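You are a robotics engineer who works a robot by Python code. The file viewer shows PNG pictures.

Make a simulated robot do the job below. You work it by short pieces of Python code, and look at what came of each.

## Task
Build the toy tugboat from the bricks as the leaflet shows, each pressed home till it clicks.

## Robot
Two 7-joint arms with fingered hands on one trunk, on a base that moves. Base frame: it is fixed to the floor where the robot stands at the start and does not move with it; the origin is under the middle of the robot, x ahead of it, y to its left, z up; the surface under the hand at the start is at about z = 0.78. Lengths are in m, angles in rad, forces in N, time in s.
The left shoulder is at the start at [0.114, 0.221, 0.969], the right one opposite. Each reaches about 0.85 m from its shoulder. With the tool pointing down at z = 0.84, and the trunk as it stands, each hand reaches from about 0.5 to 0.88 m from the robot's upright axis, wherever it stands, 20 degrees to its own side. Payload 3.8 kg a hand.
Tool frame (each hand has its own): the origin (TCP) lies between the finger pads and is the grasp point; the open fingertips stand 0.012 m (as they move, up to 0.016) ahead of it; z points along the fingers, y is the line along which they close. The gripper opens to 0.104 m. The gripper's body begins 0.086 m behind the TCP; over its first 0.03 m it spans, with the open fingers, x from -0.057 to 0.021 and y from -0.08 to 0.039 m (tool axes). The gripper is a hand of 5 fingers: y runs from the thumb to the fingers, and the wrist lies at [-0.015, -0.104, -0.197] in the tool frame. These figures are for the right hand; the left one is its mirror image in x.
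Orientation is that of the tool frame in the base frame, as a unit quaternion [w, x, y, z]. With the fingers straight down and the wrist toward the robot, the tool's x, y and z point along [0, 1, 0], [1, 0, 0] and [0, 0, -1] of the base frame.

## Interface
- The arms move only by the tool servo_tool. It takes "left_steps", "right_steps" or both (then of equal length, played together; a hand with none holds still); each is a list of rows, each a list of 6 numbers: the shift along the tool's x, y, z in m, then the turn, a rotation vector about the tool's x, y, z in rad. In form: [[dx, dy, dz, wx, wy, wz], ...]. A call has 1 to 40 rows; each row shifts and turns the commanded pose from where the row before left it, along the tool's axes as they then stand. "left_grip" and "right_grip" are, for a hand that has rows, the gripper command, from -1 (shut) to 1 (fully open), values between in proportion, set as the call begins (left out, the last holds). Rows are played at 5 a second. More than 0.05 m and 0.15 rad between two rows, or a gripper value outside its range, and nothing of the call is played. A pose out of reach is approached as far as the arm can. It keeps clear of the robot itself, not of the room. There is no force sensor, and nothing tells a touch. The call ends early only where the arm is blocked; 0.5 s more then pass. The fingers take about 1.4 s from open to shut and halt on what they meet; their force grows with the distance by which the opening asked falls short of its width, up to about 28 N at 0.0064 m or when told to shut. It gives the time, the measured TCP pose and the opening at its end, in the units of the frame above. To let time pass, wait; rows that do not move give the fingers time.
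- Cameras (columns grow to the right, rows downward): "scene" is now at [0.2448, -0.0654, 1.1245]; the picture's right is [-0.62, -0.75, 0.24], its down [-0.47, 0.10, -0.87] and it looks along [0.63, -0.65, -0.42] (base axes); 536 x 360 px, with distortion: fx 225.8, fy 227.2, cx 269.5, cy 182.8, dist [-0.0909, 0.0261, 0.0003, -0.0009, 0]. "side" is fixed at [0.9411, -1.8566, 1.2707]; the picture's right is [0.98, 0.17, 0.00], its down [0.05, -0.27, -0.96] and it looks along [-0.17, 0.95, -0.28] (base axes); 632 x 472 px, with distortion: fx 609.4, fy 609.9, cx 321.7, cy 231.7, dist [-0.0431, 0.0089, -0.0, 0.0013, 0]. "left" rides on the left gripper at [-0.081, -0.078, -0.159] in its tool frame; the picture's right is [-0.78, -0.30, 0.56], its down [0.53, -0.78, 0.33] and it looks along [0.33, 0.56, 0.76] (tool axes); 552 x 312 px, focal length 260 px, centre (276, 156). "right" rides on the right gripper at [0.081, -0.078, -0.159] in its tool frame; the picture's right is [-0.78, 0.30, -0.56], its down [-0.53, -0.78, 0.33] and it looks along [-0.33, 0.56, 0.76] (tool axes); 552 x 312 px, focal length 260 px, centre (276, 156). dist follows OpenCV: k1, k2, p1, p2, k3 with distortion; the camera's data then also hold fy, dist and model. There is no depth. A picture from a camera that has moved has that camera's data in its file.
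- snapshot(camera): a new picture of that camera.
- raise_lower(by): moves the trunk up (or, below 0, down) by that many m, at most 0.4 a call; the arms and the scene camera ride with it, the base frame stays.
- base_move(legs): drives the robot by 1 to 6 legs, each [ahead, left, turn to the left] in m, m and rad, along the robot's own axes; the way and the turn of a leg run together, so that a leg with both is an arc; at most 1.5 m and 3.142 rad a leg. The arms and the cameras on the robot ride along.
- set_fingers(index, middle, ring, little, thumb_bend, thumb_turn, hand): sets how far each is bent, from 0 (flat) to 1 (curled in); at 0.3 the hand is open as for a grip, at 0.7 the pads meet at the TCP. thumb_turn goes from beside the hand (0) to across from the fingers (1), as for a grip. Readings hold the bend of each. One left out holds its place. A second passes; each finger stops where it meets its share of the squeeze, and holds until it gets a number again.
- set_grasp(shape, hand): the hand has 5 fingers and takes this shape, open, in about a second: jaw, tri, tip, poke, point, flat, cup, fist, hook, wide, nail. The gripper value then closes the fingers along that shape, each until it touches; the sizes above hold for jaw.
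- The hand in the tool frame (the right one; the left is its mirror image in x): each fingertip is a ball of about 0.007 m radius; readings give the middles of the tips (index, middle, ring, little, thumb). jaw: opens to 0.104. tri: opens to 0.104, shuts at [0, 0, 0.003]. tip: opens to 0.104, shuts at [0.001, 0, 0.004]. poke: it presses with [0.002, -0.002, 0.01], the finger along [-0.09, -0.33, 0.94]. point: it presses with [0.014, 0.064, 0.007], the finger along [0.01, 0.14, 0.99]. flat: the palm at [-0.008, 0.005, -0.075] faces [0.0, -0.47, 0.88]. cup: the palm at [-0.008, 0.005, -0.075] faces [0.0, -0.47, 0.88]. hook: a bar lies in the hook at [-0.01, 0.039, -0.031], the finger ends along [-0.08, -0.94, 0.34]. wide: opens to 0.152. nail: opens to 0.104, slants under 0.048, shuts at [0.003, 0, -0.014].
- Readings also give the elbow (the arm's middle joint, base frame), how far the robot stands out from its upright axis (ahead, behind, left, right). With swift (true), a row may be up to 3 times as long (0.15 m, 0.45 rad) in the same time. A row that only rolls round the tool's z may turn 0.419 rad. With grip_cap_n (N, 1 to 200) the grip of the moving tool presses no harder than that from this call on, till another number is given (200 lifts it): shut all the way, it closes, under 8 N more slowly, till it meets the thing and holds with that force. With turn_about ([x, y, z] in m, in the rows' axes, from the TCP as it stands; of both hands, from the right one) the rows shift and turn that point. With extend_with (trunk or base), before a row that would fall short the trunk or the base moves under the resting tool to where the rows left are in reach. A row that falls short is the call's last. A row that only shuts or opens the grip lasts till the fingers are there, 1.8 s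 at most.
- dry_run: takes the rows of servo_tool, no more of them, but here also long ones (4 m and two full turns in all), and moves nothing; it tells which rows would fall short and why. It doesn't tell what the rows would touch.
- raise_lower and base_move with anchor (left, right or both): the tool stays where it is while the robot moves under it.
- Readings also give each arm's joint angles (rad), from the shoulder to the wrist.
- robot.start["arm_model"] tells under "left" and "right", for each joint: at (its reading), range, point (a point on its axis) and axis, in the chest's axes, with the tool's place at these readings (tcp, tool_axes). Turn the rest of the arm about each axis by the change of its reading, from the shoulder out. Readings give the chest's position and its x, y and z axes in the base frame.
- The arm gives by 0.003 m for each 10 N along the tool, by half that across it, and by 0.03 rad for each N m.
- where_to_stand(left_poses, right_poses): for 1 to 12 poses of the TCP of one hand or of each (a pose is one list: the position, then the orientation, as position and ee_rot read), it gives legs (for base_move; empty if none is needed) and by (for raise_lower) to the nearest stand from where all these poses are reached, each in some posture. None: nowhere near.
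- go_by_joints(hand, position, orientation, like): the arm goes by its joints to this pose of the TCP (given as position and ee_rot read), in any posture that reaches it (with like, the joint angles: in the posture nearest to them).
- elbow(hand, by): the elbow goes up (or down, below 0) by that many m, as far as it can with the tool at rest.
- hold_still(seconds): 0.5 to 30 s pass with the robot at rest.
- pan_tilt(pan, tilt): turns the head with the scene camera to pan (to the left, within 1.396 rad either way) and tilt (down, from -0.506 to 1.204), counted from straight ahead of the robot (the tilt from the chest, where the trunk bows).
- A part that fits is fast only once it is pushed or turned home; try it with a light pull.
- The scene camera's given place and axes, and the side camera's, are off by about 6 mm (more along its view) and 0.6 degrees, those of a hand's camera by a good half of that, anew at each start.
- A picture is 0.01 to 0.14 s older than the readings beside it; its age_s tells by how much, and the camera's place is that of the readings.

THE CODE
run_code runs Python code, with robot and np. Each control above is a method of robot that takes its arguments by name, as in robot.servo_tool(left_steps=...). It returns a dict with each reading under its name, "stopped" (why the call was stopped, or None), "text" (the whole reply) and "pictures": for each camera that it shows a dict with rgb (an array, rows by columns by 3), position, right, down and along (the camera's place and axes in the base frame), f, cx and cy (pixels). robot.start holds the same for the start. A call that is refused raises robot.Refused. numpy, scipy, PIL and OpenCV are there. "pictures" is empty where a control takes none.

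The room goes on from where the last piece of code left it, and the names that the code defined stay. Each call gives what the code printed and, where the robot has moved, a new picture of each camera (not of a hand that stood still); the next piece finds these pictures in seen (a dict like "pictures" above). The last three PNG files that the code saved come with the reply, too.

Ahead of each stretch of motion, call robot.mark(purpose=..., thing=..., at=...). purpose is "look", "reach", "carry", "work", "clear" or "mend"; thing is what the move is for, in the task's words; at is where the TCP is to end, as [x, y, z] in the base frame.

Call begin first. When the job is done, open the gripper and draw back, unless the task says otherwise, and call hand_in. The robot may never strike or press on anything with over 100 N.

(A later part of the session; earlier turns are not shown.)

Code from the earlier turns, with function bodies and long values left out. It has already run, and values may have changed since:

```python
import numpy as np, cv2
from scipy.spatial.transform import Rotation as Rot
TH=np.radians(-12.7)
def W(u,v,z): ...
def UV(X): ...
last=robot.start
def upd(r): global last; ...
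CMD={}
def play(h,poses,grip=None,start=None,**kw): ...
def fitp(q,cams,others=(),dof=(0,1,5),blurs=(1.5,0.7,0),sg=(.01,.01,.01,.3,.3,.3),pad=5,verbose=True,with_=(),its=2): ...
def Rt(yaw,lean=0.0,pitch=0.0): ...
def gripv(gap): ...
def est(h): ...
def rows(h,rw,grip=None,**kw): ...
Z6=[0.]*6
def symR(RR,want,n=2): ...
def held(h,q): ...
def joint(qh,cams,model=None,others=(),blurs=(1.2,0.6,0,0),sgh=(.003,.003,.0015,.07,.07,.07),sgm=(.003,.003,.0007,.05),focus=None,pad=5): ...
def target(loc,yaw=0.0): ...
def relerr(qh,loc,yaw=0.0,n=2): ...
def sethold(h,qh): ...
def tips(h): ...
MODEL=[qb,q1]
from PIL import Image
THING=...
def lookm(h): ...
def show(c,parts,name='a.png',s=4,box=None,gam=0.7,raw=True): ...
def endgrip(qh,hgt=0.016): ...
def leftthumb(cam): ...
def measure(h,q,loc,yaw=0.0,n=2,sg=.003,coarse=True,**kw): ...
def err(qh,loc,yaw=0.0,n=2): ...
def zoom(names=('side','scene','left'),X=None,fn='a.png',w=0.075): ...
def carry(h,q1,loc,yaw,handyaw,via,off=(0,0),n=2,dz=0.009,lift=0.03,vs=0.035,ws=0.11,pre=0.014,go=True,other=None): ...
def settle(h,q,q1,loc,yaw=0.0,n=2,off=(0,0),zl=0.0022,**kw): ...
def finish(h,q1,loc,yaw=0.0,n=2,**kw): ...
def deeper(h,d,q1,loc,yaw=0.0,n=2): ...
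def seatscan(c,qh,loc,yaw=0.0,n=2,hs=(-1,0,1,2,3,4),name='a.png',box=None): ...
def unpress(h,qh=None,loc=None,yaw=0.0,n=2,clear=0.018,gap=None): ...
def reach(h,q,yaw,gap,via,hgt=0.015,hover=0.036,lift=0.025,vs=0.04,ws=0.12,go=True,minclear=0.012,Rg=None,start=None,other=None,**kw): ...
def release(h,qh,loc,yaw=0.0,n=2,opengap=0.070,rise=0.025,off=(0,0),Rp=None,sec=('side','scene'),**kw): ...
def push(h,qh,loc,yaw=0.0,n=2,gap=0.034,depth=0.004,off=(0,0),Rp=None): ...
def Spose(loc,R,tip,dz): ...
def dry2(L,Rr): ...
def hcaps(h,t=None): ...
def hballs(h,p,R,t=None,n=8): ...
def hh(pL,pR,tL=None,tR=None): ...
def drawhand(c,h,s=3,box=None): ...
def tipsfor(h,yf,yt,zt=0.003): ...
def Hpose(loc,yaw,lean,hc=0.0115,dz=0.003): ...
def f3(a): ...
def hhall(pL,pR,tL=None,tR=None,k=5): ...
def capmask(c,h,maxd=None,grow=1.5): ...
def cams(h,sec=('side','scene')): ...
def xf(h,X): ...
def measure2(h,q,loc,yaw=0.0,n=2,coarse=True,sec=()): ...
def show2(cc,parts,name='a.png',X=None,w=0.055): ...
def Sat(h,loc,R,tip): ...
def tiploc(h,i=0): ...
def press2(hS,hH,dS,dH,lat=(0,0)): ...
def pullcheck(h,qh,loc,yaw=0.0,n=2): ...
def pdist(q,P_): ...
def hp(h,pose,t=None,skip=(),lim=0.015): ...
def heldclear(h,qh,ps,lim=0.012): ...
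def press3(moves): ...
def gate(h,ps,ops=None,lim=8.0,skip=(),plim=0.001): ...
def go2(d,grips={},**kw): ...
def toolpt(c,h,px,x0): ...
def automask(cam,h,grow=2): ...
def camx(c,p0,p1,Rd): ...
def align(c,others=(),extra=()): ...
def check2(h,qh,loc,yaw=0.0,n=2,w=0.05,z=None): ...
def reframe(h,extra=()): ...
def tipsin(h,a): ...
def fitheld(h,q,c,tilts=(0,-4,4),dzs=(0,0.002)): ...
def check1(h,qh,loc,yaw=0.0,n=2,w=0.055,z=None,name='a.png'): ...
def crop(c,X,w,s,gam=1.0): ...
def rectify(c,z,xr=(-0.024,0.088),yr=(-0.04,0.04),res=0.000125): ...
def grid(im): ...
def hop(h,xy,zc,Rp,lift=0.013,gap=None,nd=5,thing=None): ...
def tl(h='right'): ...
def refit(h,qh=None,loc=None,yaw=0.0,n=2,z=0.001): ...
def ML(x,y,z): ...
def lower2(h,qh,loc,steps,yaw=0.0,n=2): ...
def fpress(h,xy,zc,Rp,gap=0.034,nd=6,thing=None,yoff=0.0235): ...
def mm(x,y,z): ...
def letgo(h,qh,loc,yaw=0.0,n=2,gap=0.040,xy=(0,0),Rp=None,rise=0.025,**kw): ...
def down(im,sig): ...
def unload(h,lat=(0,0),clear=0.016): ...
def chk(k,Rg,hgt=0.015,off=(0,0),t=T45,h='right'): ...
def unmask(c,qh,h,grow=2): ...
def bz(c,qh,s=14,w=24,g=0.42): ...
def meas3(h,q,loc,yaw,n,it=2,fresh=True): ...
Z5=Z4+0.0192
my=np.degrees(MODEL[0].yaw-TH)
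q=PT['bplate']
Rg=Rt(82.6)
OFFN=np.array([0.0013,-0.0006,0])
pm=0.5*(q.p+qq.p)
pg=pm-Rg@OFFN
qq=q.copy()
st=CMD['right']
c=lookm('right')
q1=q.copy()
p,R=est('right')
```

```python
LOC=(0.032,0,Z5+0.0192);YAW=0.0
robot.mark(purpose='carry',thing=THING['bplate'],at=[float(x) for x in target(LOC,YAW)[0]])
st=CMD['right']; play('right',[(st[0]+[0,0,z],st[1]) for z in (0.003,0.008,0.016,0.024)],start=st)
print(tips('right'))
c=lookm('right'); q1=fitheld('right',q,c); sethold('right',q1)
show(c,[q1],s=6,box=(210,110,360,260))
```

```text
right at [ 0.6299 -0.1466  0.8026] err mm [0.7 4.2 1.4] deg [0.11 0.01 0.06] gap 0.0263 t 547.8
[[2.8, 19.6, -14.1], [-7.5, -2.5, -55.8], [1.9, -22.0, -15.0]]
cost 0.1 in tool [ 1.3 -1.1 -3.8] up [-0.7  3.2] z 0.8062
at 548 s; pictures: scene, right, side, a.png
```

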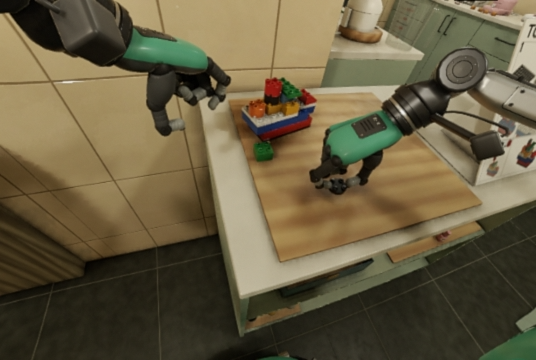

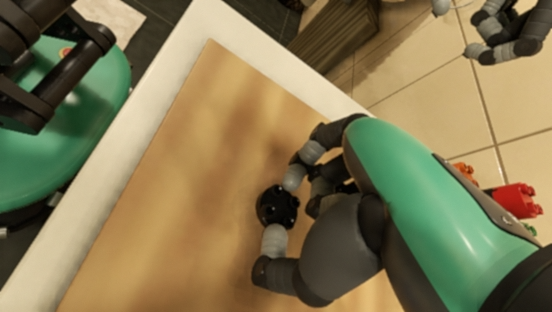

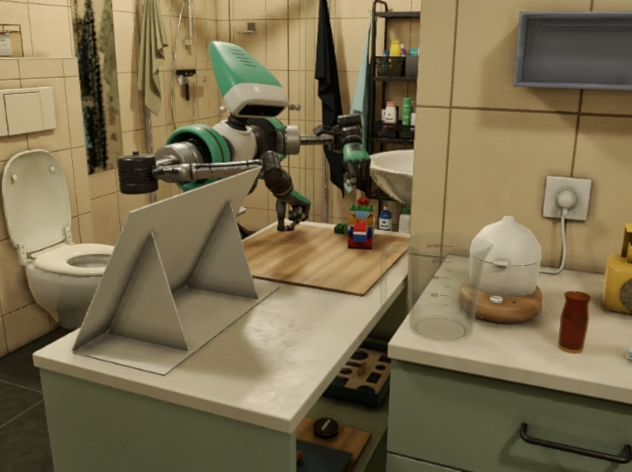

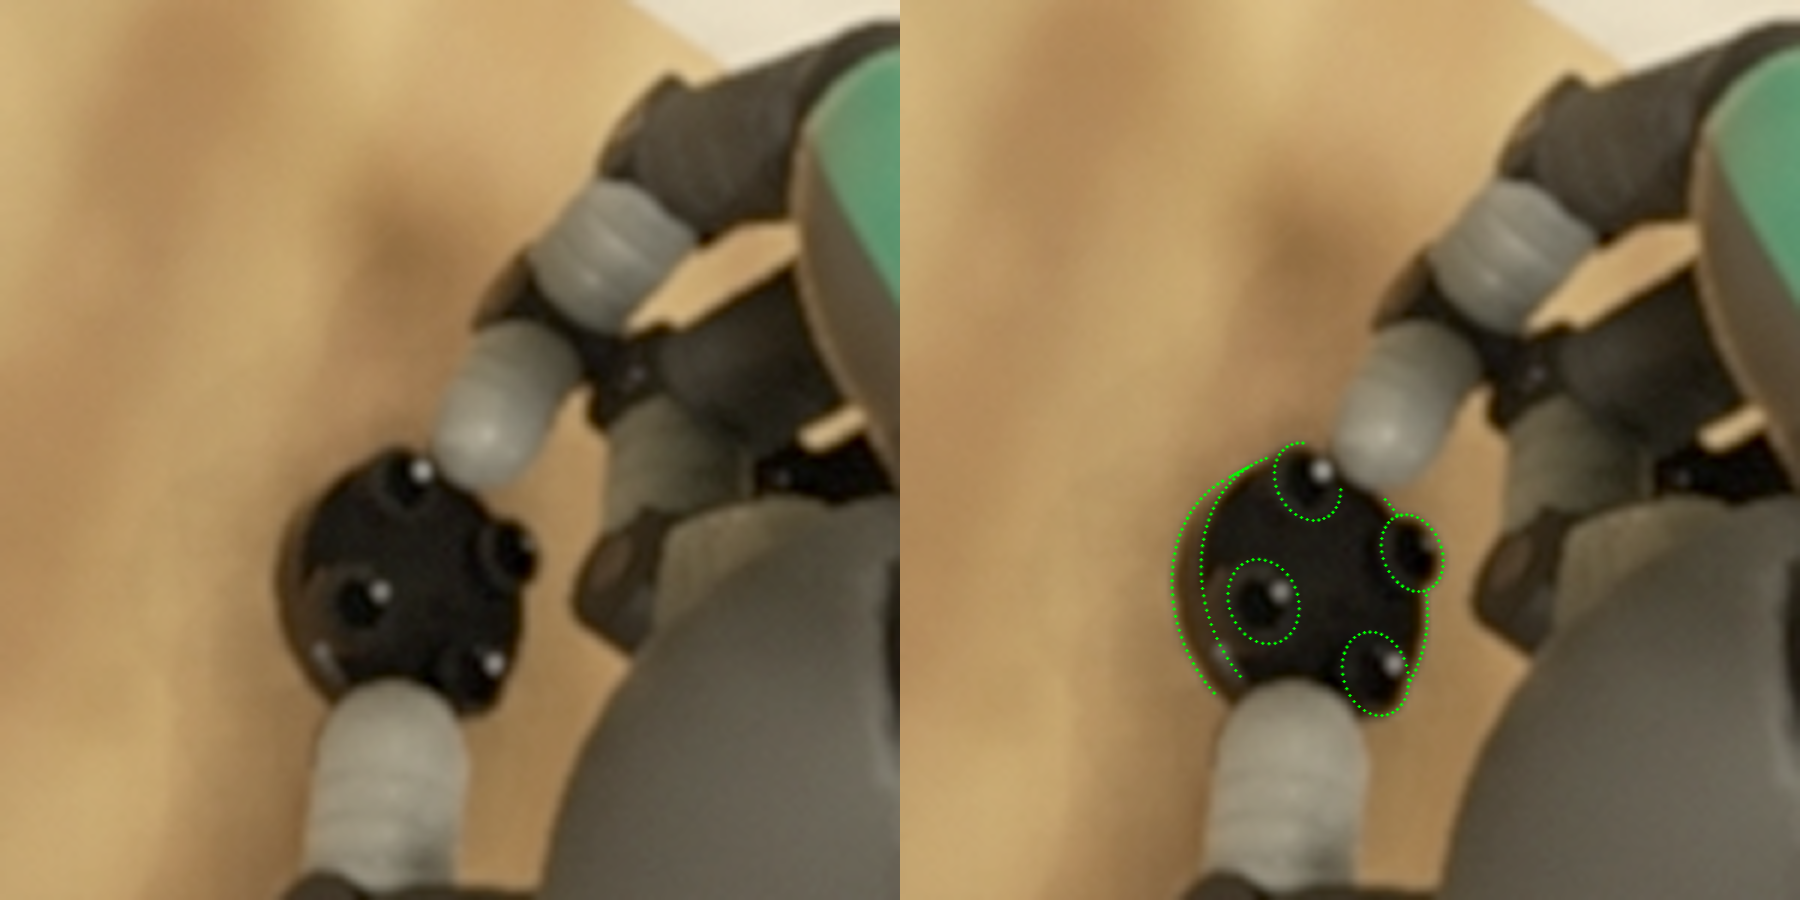

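```python
c0=c
r=upd(robot.hold_still(seconds=1.0));print(last['right_finger_gap'],tips('right'))
c=lookm('right'); q2=fitheld('right',q,c)
key=[k for k in c.keys()];print(key)
a=np.asarray(c0['rgb'])[170:240,245:315];b_=np.asarray(c['rgb'])[170:240,245:315]
Image.fromarray(np.hstack([a,b_]).astype(np.uint8)).resize((1680,840),Image.BICUBIC).save('a.png')
```

```text
0.0263 [[2.8, 19.6, -14.1], [-7.5, -2.5, -55.8], [1.9, -22.0, -15.0]]
cost 0.09 in tool [ 1.3 -1.1 -3.8] up [-0.7  3.4] z 0.8061
['position', 'right', 'down', 'along', 'f', 'cx', 'cy', 'age_s', 'rgb', 'raw', 'nom', 'h', 'mask', 'clock', 'tips']
at 549 s; pictures: scene, side, a.png
```

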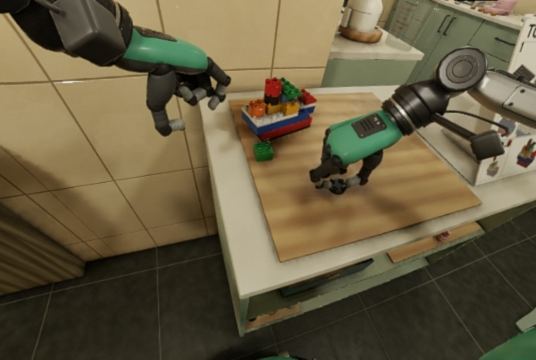

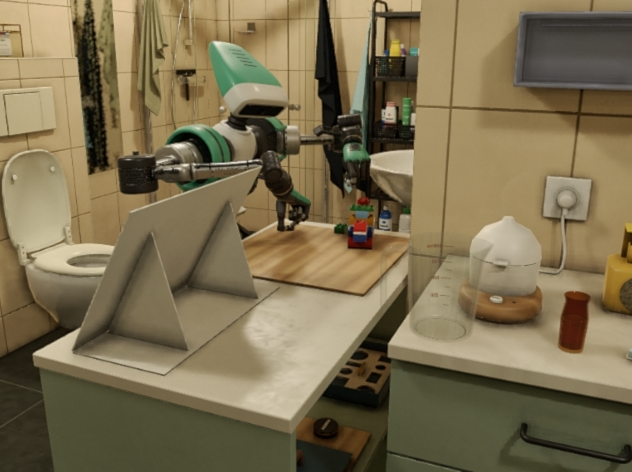

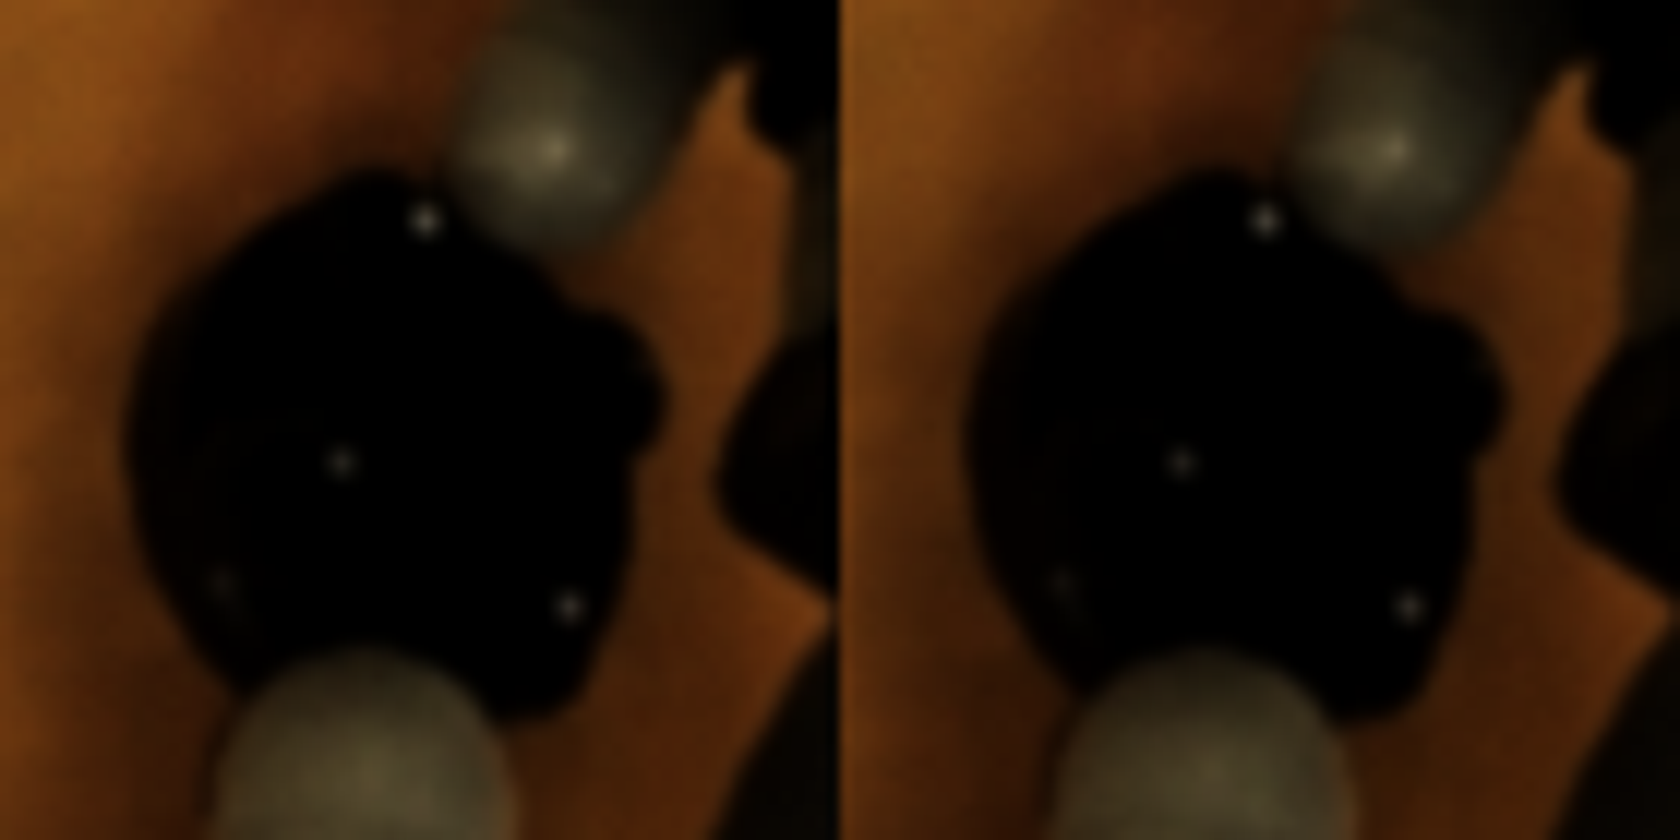

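```python
via=[(W(0.675,-0.135,0.885),Rt(60)),(W(0.755,-0.102,0.925),Rt(28))]
ps=carry('right',q1,LOC,YAW,my-90,via,off=(0,0.002),n=4,dz=0.012,lift=0.018,vs=0.03,ws=0.10,go=False)
gate('right',ps,skip=('bplate',),plim=0.004)
print(heldclear('right',q1,ps))
carry('right',q1,LOC,YAW,my-90,via,off=(0,0.002),n=4,dz=0.012,lift=0.018,vs=0.03,ws=0.10)
q1,cc=meas3('right',q,LOC,YAW,4,it=3)
```

```text
rows 17 ikerr 0.0001 clear [0.192 0.232] elbow [ 0.458 -0.35   1.093] minz 0.989 [-0.48  2.2   1.04  1.84  1.63 -0.93  0.59]
hands min 85.5 hits []
[(108, 'green2'), (109, 'green2'), (107, 'green2'), (105, 'green2'), (101, 'gplate'), (88, 'gplate'), (77, 'gplate'), (67, 'gplate'), (59, 'gplate'), (50, 'gplate'), (41, 'rround'), (27, 'rround'), (23, 'rround'), (22, 'rround'), (15, 'rround'), (10, 'rround'), (8, 'rround')]
rows 17 ikerr 0.0001 clear [0.192 0.232] elbow [ 0.458 -0.35   1.093] minz 0.989 [-0.48  2.2   1.04  1.84  1.63 -0.93  0.59]
right [ 0.8137 -0.0862  0.9062] t 552.7 [[3.0, 19.0, -14.0], [-7.5, -2.5, -55.8], [1.9, -22.0, -15.0]] elbow [ 0.46   -0.3522  1.0822]
align left [ 1.8  0.9 -2.6] [0.15 0.34 0.19] 0.72
model [ 0.8247 -0.1171  0.789 ] 105.28 moved [ 0.02  0.01 -0.15] 0.02 | held moved [-1.2   0.22  0.98] [-1.95 -2.17  1.89] sd [0.07 0.07 0.1 ] [0.3  0.28 0.29] cams [-0.3  0.2] [0.53, 0.73]
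bplate vs seat (model axes) mm [ 1.29  4.67 12.8 ] deg [-1.3   2.35  2.03]
align left [ 1.8  0.8 -2.5] [0.12 0.35 0.16] 0.72
model [ 0.8247 -0.1171  0.7889] 105.29 moved [ 0.04  0.   -0.12] 0.01 | held moved [ 0.05 -0.03 -0.13] [ 0.07 -0.38  0.3 ] sd [0.08 0.07 0.1 ] [0.29 0.29 0.31] cams [-0.3  0.1] [0.53, 0.73]
bplate vs seat (model axes) mm [ 1.25  4.64 12.79] deg [-1.69  2.38  2.32]
align left [ 1.8  0.7 -2.4] [0.11 0.35 0.15] 0.72
model [ 0.8247 -0.1171  0.7888] 105.29 moved [ 0.01 -0.   -0.02] 0.0 | held moved [ 0.02 -0.02 -0.01] [-0.25  0.28 -0.23] sd [0.07 0.07 0.09] [0.29 0.27 0.29] cams [-0.  0.] [0.53, 0.73]
bplate vs seat (model axes) mm [ 1.22  4.66 12.8 ] deg [-1.35  2.55  2.09]
at 553 s; pictures: scene, right, side, a.png
```

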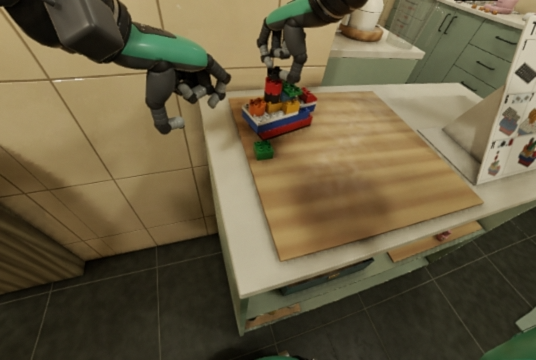

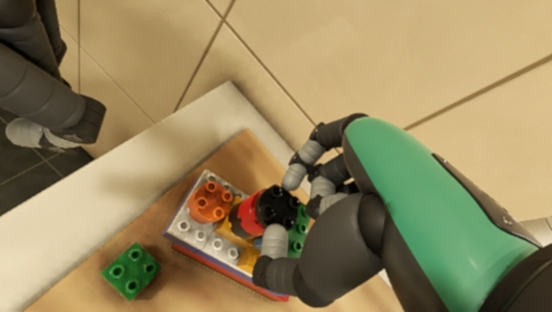

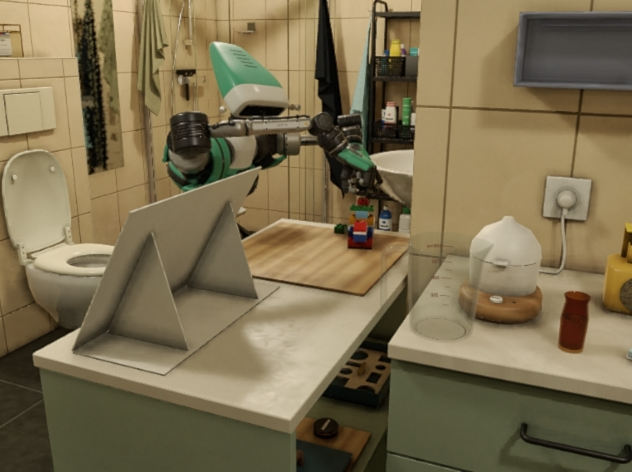

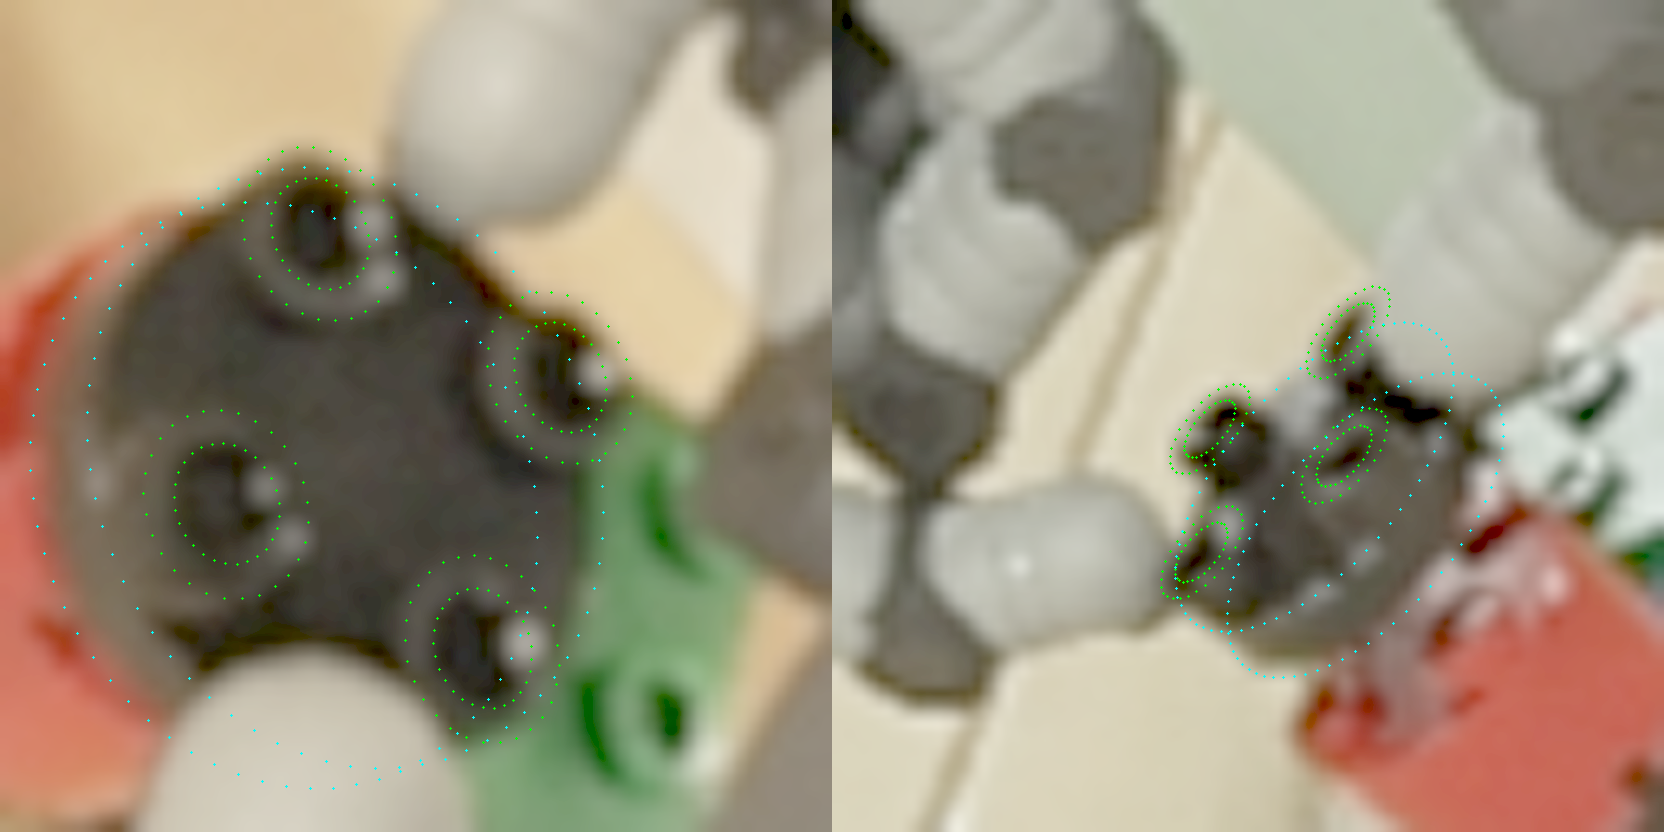

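```python
lower2('right',q1,LOC,[(0.6,2.0,10.5),(0.1,0.4,8.0),(0.0,0.0,6.3)],YAW,4)
q1,cc=meas3('right',q,LOC,YAW,4,it=3)
```

```text
right at [ 0.8191 -0.088   0.8992] err mm [ 0.4 -1.  -0. ] deg [ 0.27 -0.38 -0.11] gap 0.0262 t 553.7
align left [ 2.2  2.1 -1.9] [0.18 0.14 0.39] 0.63
model [ 0.8243 -0.1184  0.7887] 105.08 moved [-0.04  0.02  0.06] 0.01 | held moved [ 0.62 -0.3  -0.76] [-2.87 -2.25  0.  ] sd [0.09 0.08 0.1 ] [0.28 0.28 0.31] cams [ 0.1 -0.1] [0.62, 0.63]
bplate vs seat (model axes) mm [-1.28 -0.74  5.05] deg [-1.7   3.26  0.07]
align left [ 2.2  2.  -2. ] [0.16 0.18 0.38] 0.63
model [ 0.8243 -0.1184  0.7888] 105.08 moved [-0.03  0.01  0.09] -0.0 | held moved [-0.04 -0.03  0.07] [-0.27 -0.   -0.16] sd [0.09 0.08 0.11] [0.31 0.3  0.37] cams [ 0.2 -0.1] [0.62, 0.63]
bplate vs seat (model axes) mm [-1.34 -0.72  5.03] deg [-1.63  3.52 -0.09]
align left [ 2.3  2.  -2.1] [0.15 0.18 0.38] 0.62
model [ 0.8243 -0.1184  0.7888] 105.08 moved [ 0.03 -0.   -0.07] 0.0 | held moved [ 0.05 -0.01 -0.05] [-0.03 -0.26  0.12] sd [0.09 0.08 0.1 ] [0.29 0.28 0.33] cams [-0.1  0. ] [0.62, 0.63]
bplate vs seat (model axes) mm [-1.35 -0.75  5.05] deg [-1.88  3.61  0.02]
at 554 s; pictures: scene, right, side, a.png
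```

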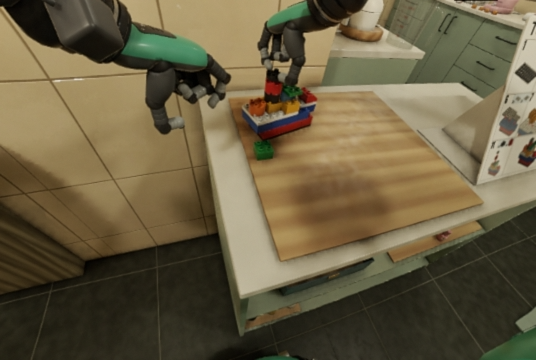

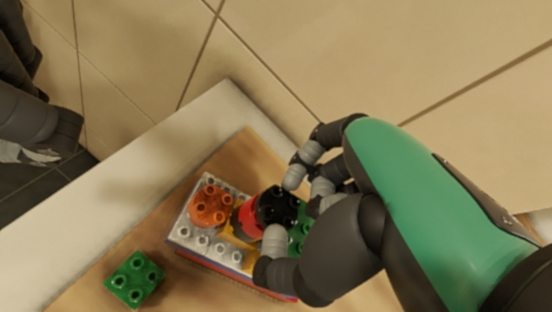

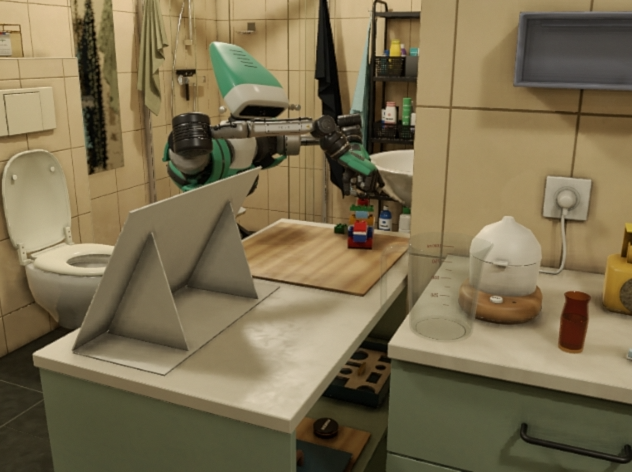

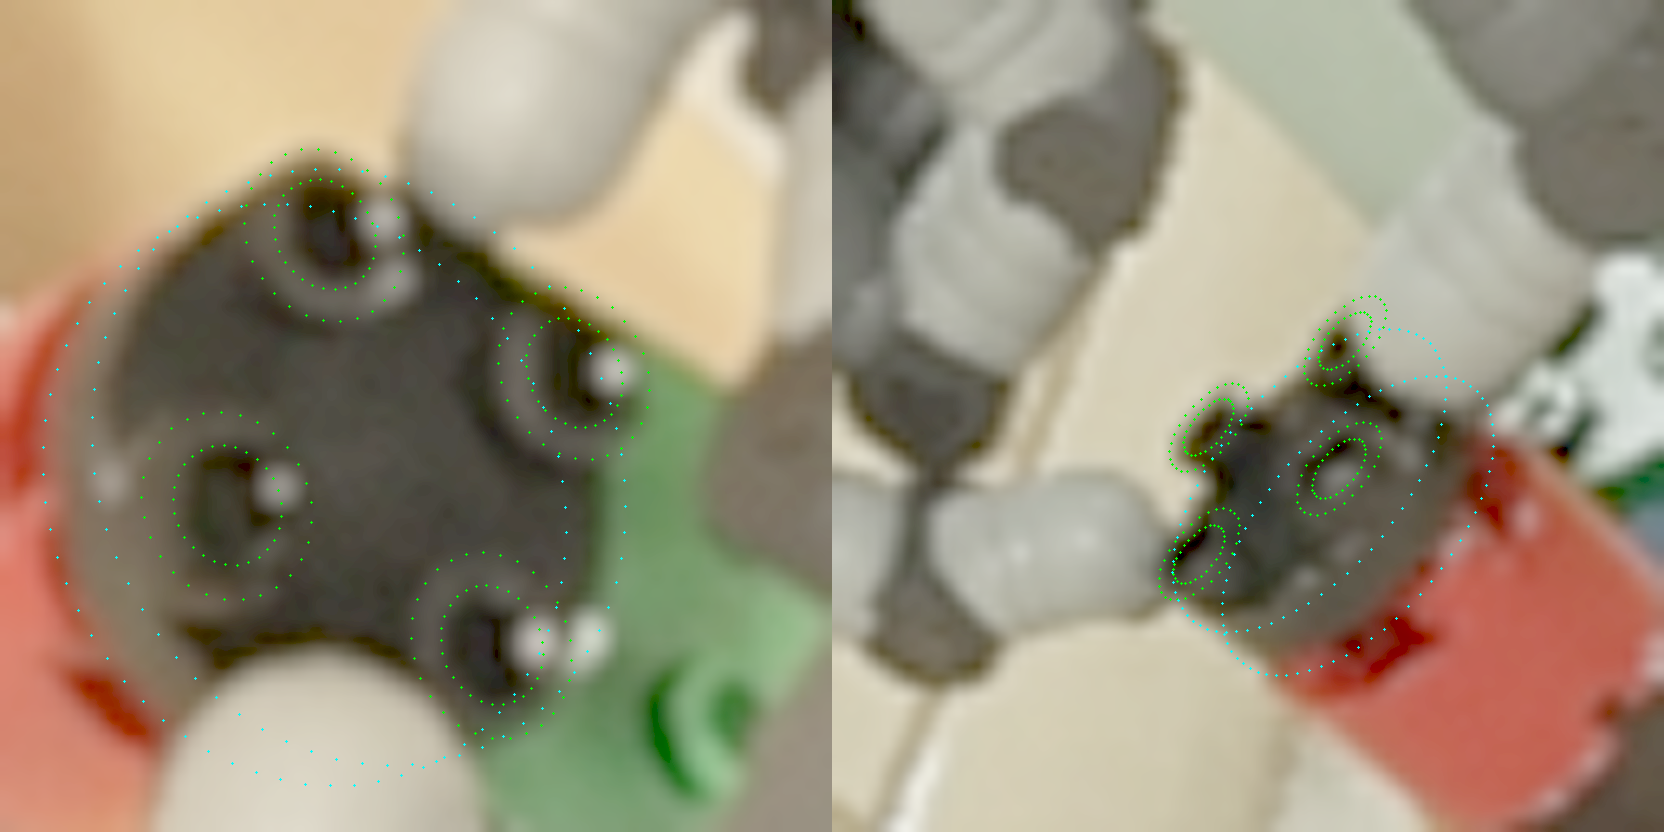

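```python
tp,TR=target(LOC,YAW);TRs=symR(TR,q1.R,4);res=[]
for rx,ry in ((0,0),(-1,2),(-1.9,3.6),(1,-2)):
    qq=q1.copy();qq.R=Rot.from_rotvec(MODEL[0].R@np.radians([rx,ry,0])).as_matrix()@TRs;qq.p=tp+MODEL[0].R@[-0.0003,-0.0007,0.006]
    vs=joint(qq,cc,sgh=(.003,.003,.003,.0005,.0005,.05),blurs=(1.0,0.5,0,0,0));relerr(qq,LOC,YAW,4);print([round(float(v.cost),4) for v in vs]);res.append(qq)
Image.fromarray(np.vstack([np.hstack([bz(cc[0],qq,w=30,s=11),bz(cc[1],qq,w=24,s=11*30/24) if False else bz(cc[1],qq,w=30,s=11)]) for qq in (res[0],res[2])])).save('a.png')
```

```text
model [ 0.8243 -0.1184  0.7888] 105.09 moved [-0.02  0.01  0.06] 0.01 | held moved [-0.6  -0.4   0.05] [-0.   -0.01  0.33] sd [0.08 0.06 0.09] [0.03 0.03 0.37] cams [ 0. -0.] [0.62, 0.64]
bplate vs seat (model axes) mm [-0.54 -0.04  5.99] deg [-0.01  0.01  0.32]
[0.6203, 0.6356]
model [ 0.8243 -0.1184  0.7888] 105.09 moved [-0.   -0.    0.02] 0.0 | held moved [-0.14 -0.73 -0.46] [-0.   -0.    0.09] sd [0.08 0.07 0.09] [0.03 0.03 0.3 ] cams [ 0.1 -0.1] [0.62, 0.63]
bplate vs seat (model axes) mm [-0.98 -0.41  5.46] deg [-1.    2.    0.08]
[0.6202, 0.6325]
model [ 0.8243 -0.1184  0.7888] 105.08 moved [-0.   -0.   -0.01] -0.01 | held moved [ 0.25 -0.98 -0.86] [-0.    0.   -0.08] sd [0.08 0.06 0.09] [0.03 0.03 0.36] cams [ 0. -0.] [0.62, 0.63]
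bplate vs seat (model axes) mm [-1.33 -0.72  5.07] deg [-1.9   3.6  -0.08]
[0.6208, 0.6303]
model [ 0.8243 -0.1184  0.7889] 105.08 moved [-0.01  0.01  0.04] 0.0 | held moved [-1.02 -0.12  0.6 ] [-0.   -0.01  0.47] sd [0.08 0.07 0.1 ] [0.03 0.03 0.38] cams [ 0.2 -0.1] [0.62, 0.64]
bplate vs seat (model axes) mm [-0.17  0.28  6.49] deg [ 1.   -1.99  0.47]
[0.6228, 0.6404]
at 554 s; pictures: a.png
```

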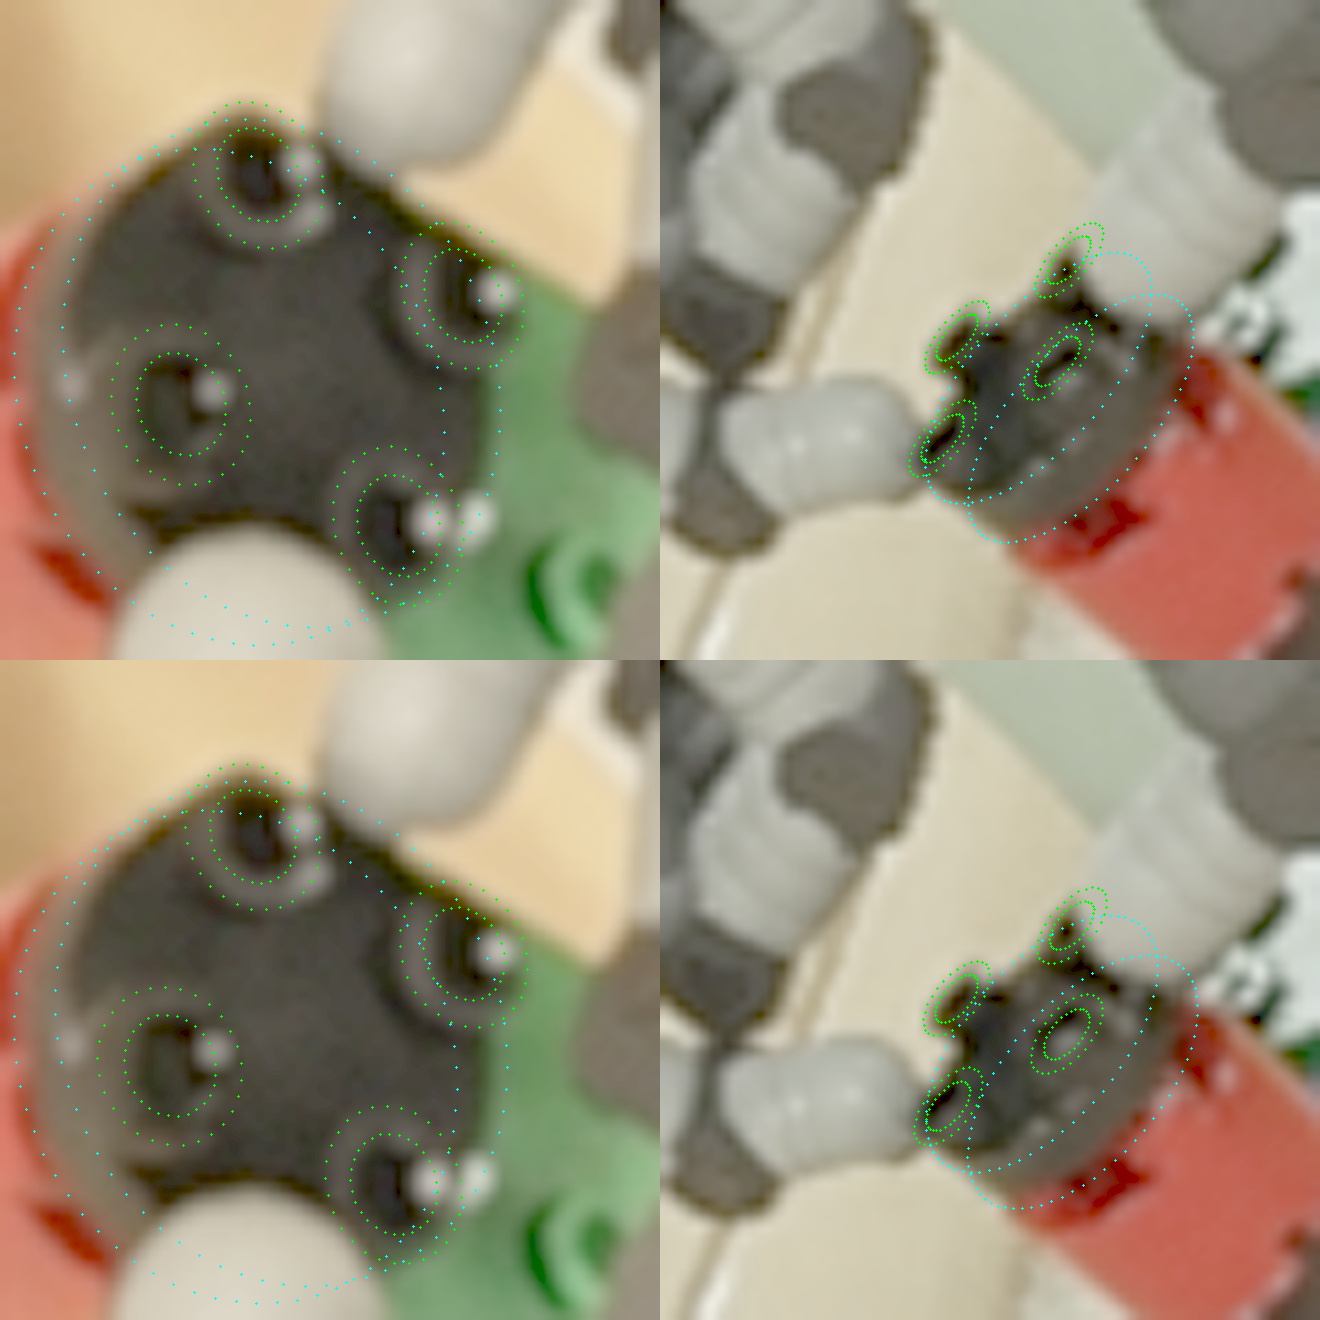

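```python
q1=res[0].copy();q1.p=tp+MODEL[0].R@[-0.00045,-0.00015,0.0061];sethold('right',q1)
lower2('right',q1,LOC,[(0.0,0.0,4.8),(0.0,0.0,3.6),(0.0,0.0,2.8)],YAW,4)
def meas4(h,q,loc,yaw,n,fresh=True,z=None,sgt=0.006):
    oh='left' if h=='right' else 'right';cc=cams(h,sec=(oh,));qq=held(h,q) if fresh else q
    if z is not None: tp,TR=target(loc,yaw);qq.p=tp+[0,0,z];qq.R=symR(TR,qq.R,n)
    fitp(MODEL[0],cc[0],[qq] if fresh else [],with_=MODEL[1:]+([] if fresh else [qq]),dof=(0,1,2,5),sg=(.004,.004,.001,.01,.01,.03),blurs=(3,2,1,0),verbose=False,its=3)
    if fresh: cc[0]=unmask(cc[0],qq,h)
    for k in range(2):
        c1=align(cc[1],[qq]);joint(qq,[cc[0],c1],sgh=(.003,.003,.003,sgt,sgt,.05));relerr(qq,loc,yaw,n)
    cc[1]=c1
    Image.fromarray(np.hstack([bz(cc[0],qq,w=32,s=13),bz(cc[1],qq,w=32,s=13)])).save('a.png');return qq,cc
q2,cc=meas4('right',q,LOC,YAW,4,sgt=0.002)
print(tips('right'))
```

```text
right at [ 0.8197 -0.0862  0.8966] err mm [1.3 2.2 1.2] deg [ 0.05 -0.25  0.45] gap 0.0262 t 554.4
align left [ 1.1 -0.1 -1.2] [0.19 0.1  0.3 ] 0.65
model [ 0.8252 -0.1159  0.7883] 105.15 moved [-0.04  0.04  0.11] 0.02 | held moved [ 0.26 -0.24 -0.33] [-0.05 -0.06  0.2 ] sd [0.07 0.05 0.09] [0.11 0.11 0.31] cams [ 0.1 -0. ] [0.57, 0.65]
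bplate vs seat (model axes) mm [-0.04 -0.02  3.68] deg [-0.17 -0.1   0.52]
align left [ 1.2 -0.3 -1.4] [0.18 0.12 0.28] 0.65
model [ 0.8252 -0.1159  0.7883] 105.15 moved [ 0.01 -0.01 -0.05] -0.0 | held moved [ 0.03 -0.   -0.01] [-0.08 -0.06  0.03] sd [0.06 0.05 0.08] [0.11 0.11 0.31] cams [-0.1  0.1] [0.57, 0.66]
bplate vs seat (model axes) mm [-0.05 -0.04  3.72] deg [-0.2  -0.01  0.55]
[[3.2, 19.7, -13.3], [-7.5, -2.5, -55.8], [1.9, -22.0, -15.0]]
at 554 s; pictures: scene, side, a.png
```

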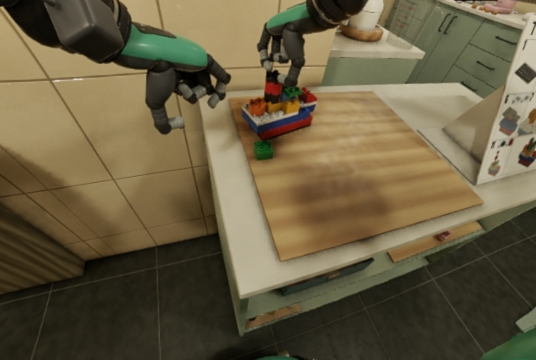

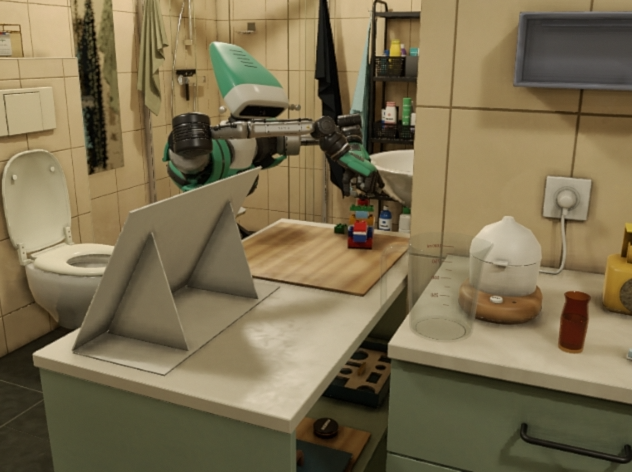

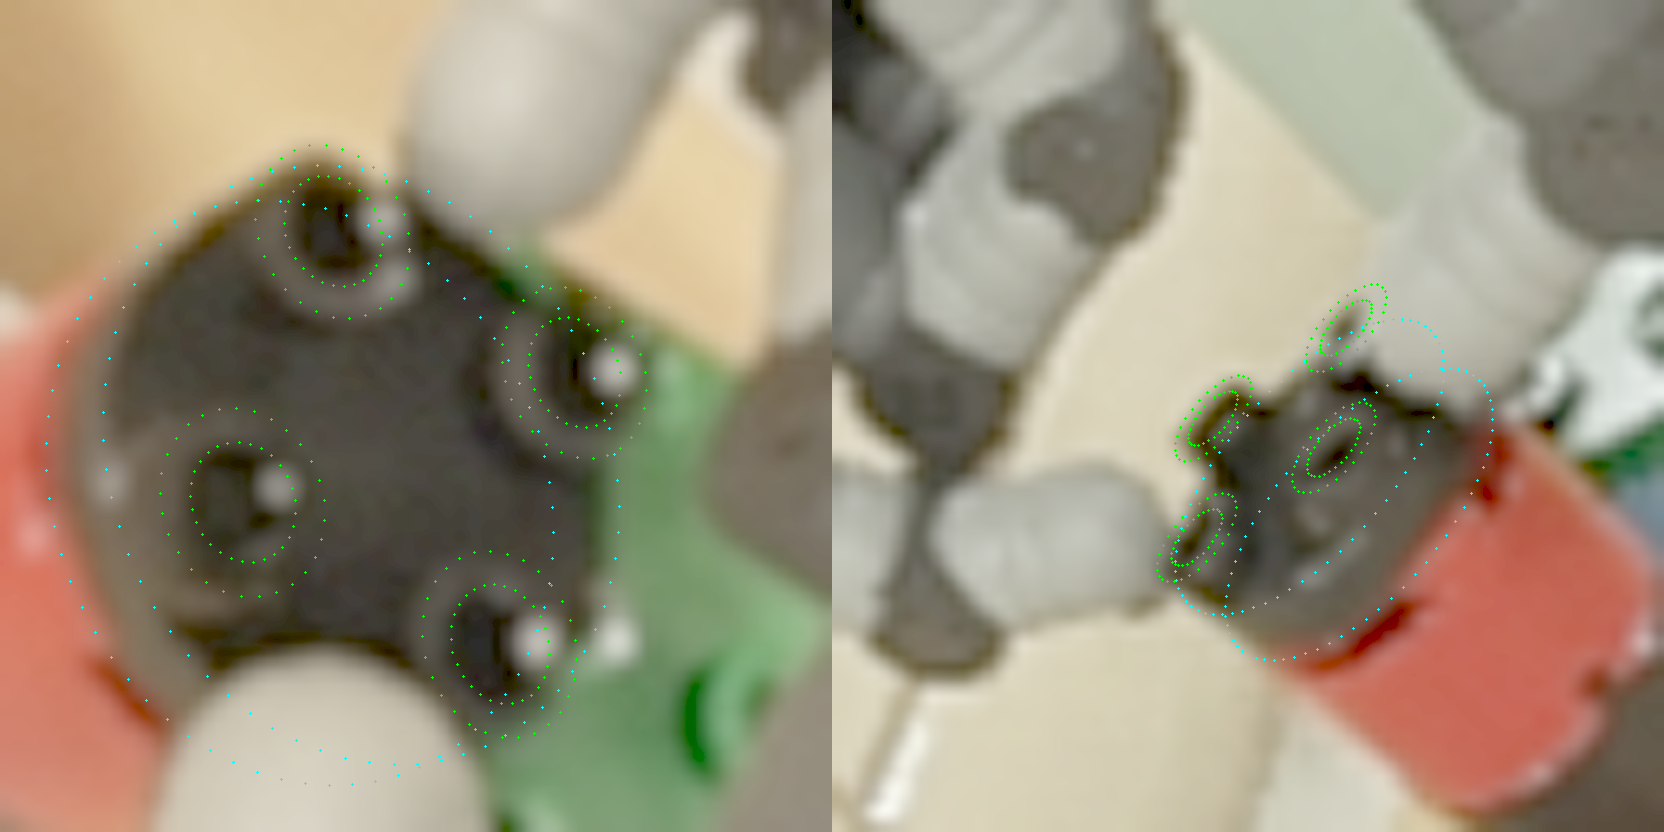

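```python
q1=q2;b=MODEL[0];my=np.degrees(b.yaw-TH)
tp,TR=target(LOC,YAW);top=tp[2]+q1.h;Rp=Rt(my-90);st=CMD['right'];p0=st[0]
pc=tp-Rp@[0,0.041/2+0.0065+0.002,0]-Rp@[-0.001,0,0];pc[2]=top+0.0034+0.025
robot.mark(purpose='work',thing=THING['bplate'],at=[float(pc[0]),float(pc[1]),float(top+0.012)])
dz=pc[2]-p0[2];print(dz,UV(pc-p0))
ps=[(p0-[0,0,0.0003],st[1]),(p0+[0,0,0.001],st[1]),(p0+[0,0,0.007],st[1]),(p0+[0,0,0.019],st[1]),(np.r_[(p0+0.5*(pc-p0))[:2],p0[2]+0.87*dz],Rp),(pc,Rp)]
play('right',ps,gripv(0.041),start=st,grip_cap_n=200)
q1,cc=meas4('right',q1,LOC,YAW,4,fresh=False,z=0.0033,sgt=0.01)
```

```text
0.03644073999263164 [-0.0297 -0.0032  0.0364]
right at [ 0.7898 -0.0901  0.933 ] err mm [1.2 1.5 1.1] deg [ 0.2  -0.12  0.15] gap 0.0415 t 557.0
align left [ 2.4  4.3 -2.2] [ 0.21 -0.02  0.27] 0.67
model [ 0.8254 -0.1172  0.7887] 104.87 moved [-0.05  0.07  0.17] 0.02 | held moved [ 0.1  -0.25 -0.09] [0.38 0.36 0.44] sd [0.07 0.06 0.08] [0.22 0.21 0.26] cams [ 0.2 -0.1] [0.61, 0.67]
bplate vs seat (model axes) mm [-0.32 -0.06  3.05] deg [ 0.25 -0.46  0.42]
align left [ 2.4  4.3 -2.4] [ 0.23 -0.    0.26] 0.67
model [ 0.8254 -0.1172  0.7887] 104.87 moved [-0.01 -0.    0.02] 0.01 | held moved [-0.03  0.04  0.05] [ 0.57 -0.05  0.92] sd [0.06 0.07 0.08] [0.22 0.2  0.25] cams [0.  0.1] [0.61, 0.67]
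bplate vs seat (model axes) mm [-0.24 -0.06  3.08] deg [ 0.06 -1.    1.33]
at 557 s; pictures: scene, right, side, a.png
```

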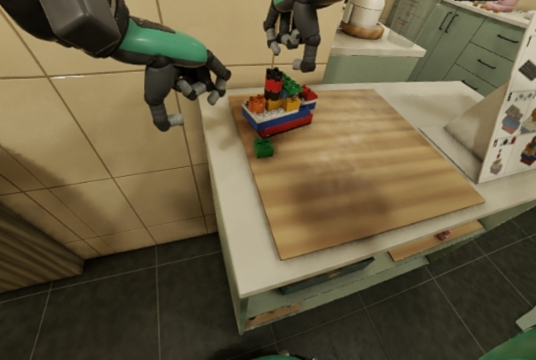

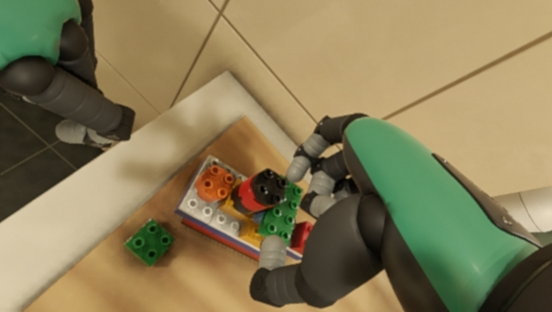

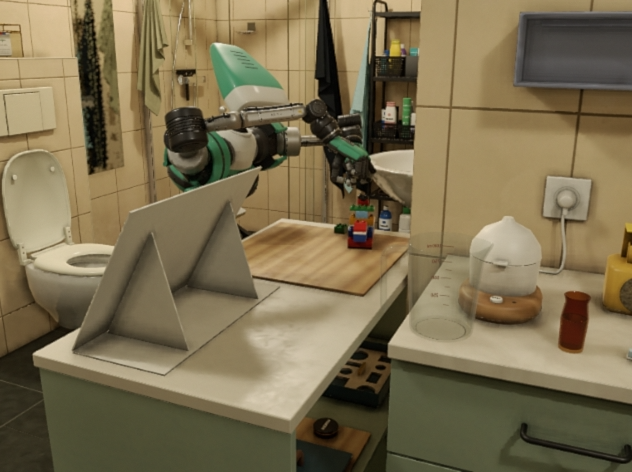

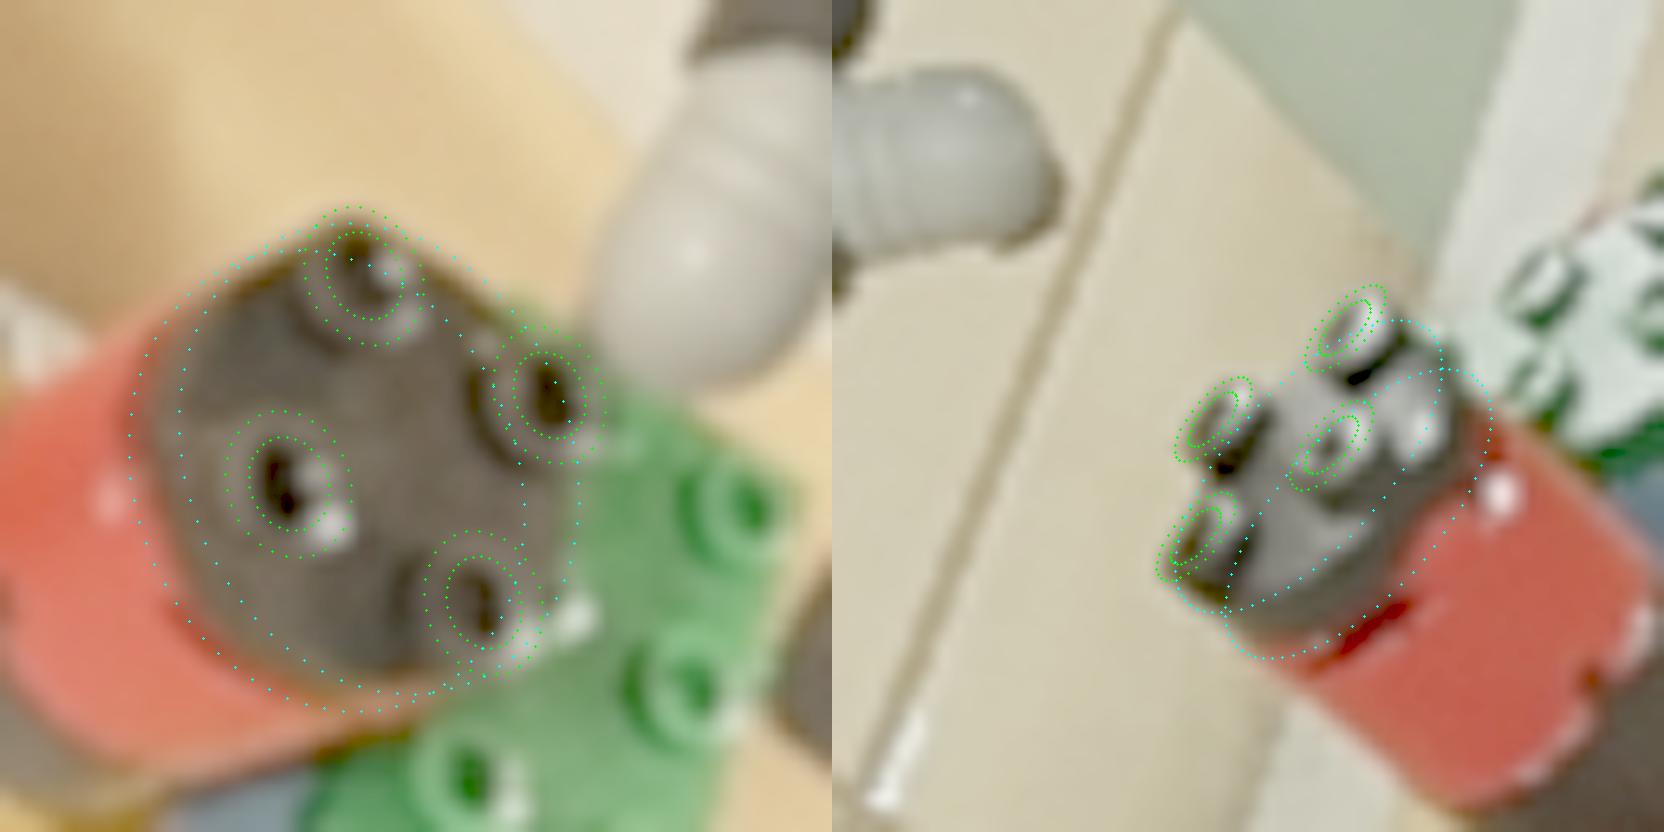

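```python
BEF=(cc,q1.copy())
r=upd(robot.set_grasp(shape='tri',hand='right'))
st=CMD['right']
play('right',[(st[0]-[0,0,0.001*i],st[1]) for i in (1,2,3,4)],gripv(0.041),start=st)
q1,cc=meas4('right',q1,LOC,YAW,4,fresh=False,z=0.0031,sgt=0.01)
tl('right')
```

```text
right at [ 0.7887 -0.0895  0.9289] err mm [0.1 2.1 1. ] deg [0.16 0.04 0.15] gap 0.0412 t 560.4
align left [ 2.3  3.5 -1.7] [ 0.22 -0.04  0.24] 0.74
model [ 0.8251 -0.1168  0.7885] 104.9 moved [-0.    0.01  0.01] 0.02 | held moved [ 0.47 -0.32 -0.18] [ 0.58  0.11 -0.34] sd [0.09 0.1  0.11] [0.29 0.3  0.37] cams [-0. -0.] [0.62, 0.75]
bplate vs seat (model axes) mm [-0.41 -0.39  2.91] deg [-0.05 -0.59 -0.36]
align left [ 2.3  3.4 -1.8] [ 0.22 -0.02  0.22] 0.74
model [ 0.8251 -0.1168  0.7885] 104.91 moved [-0.01  0.01  0.02] 0.01 | held moved [-0.06  0.01  0.05] [ 0.11  0.09 -0.05] sd [0.09 0.1  0.11] [0.28 0.31 0.38] cams [ 0. -0.] [0.62, 0.75]
bplate vs seat (model axes) mm [-0.39 -0.34  2.94] deg [ 0.02 -0.71 -0.42]
0 [ 43.8   0.7 135.2]
1 [ 26.2  -0.1 134.3]
4 [ 34.7  57.3 136.2]
at 560 s; pictures: scene, right, side, a.png
```

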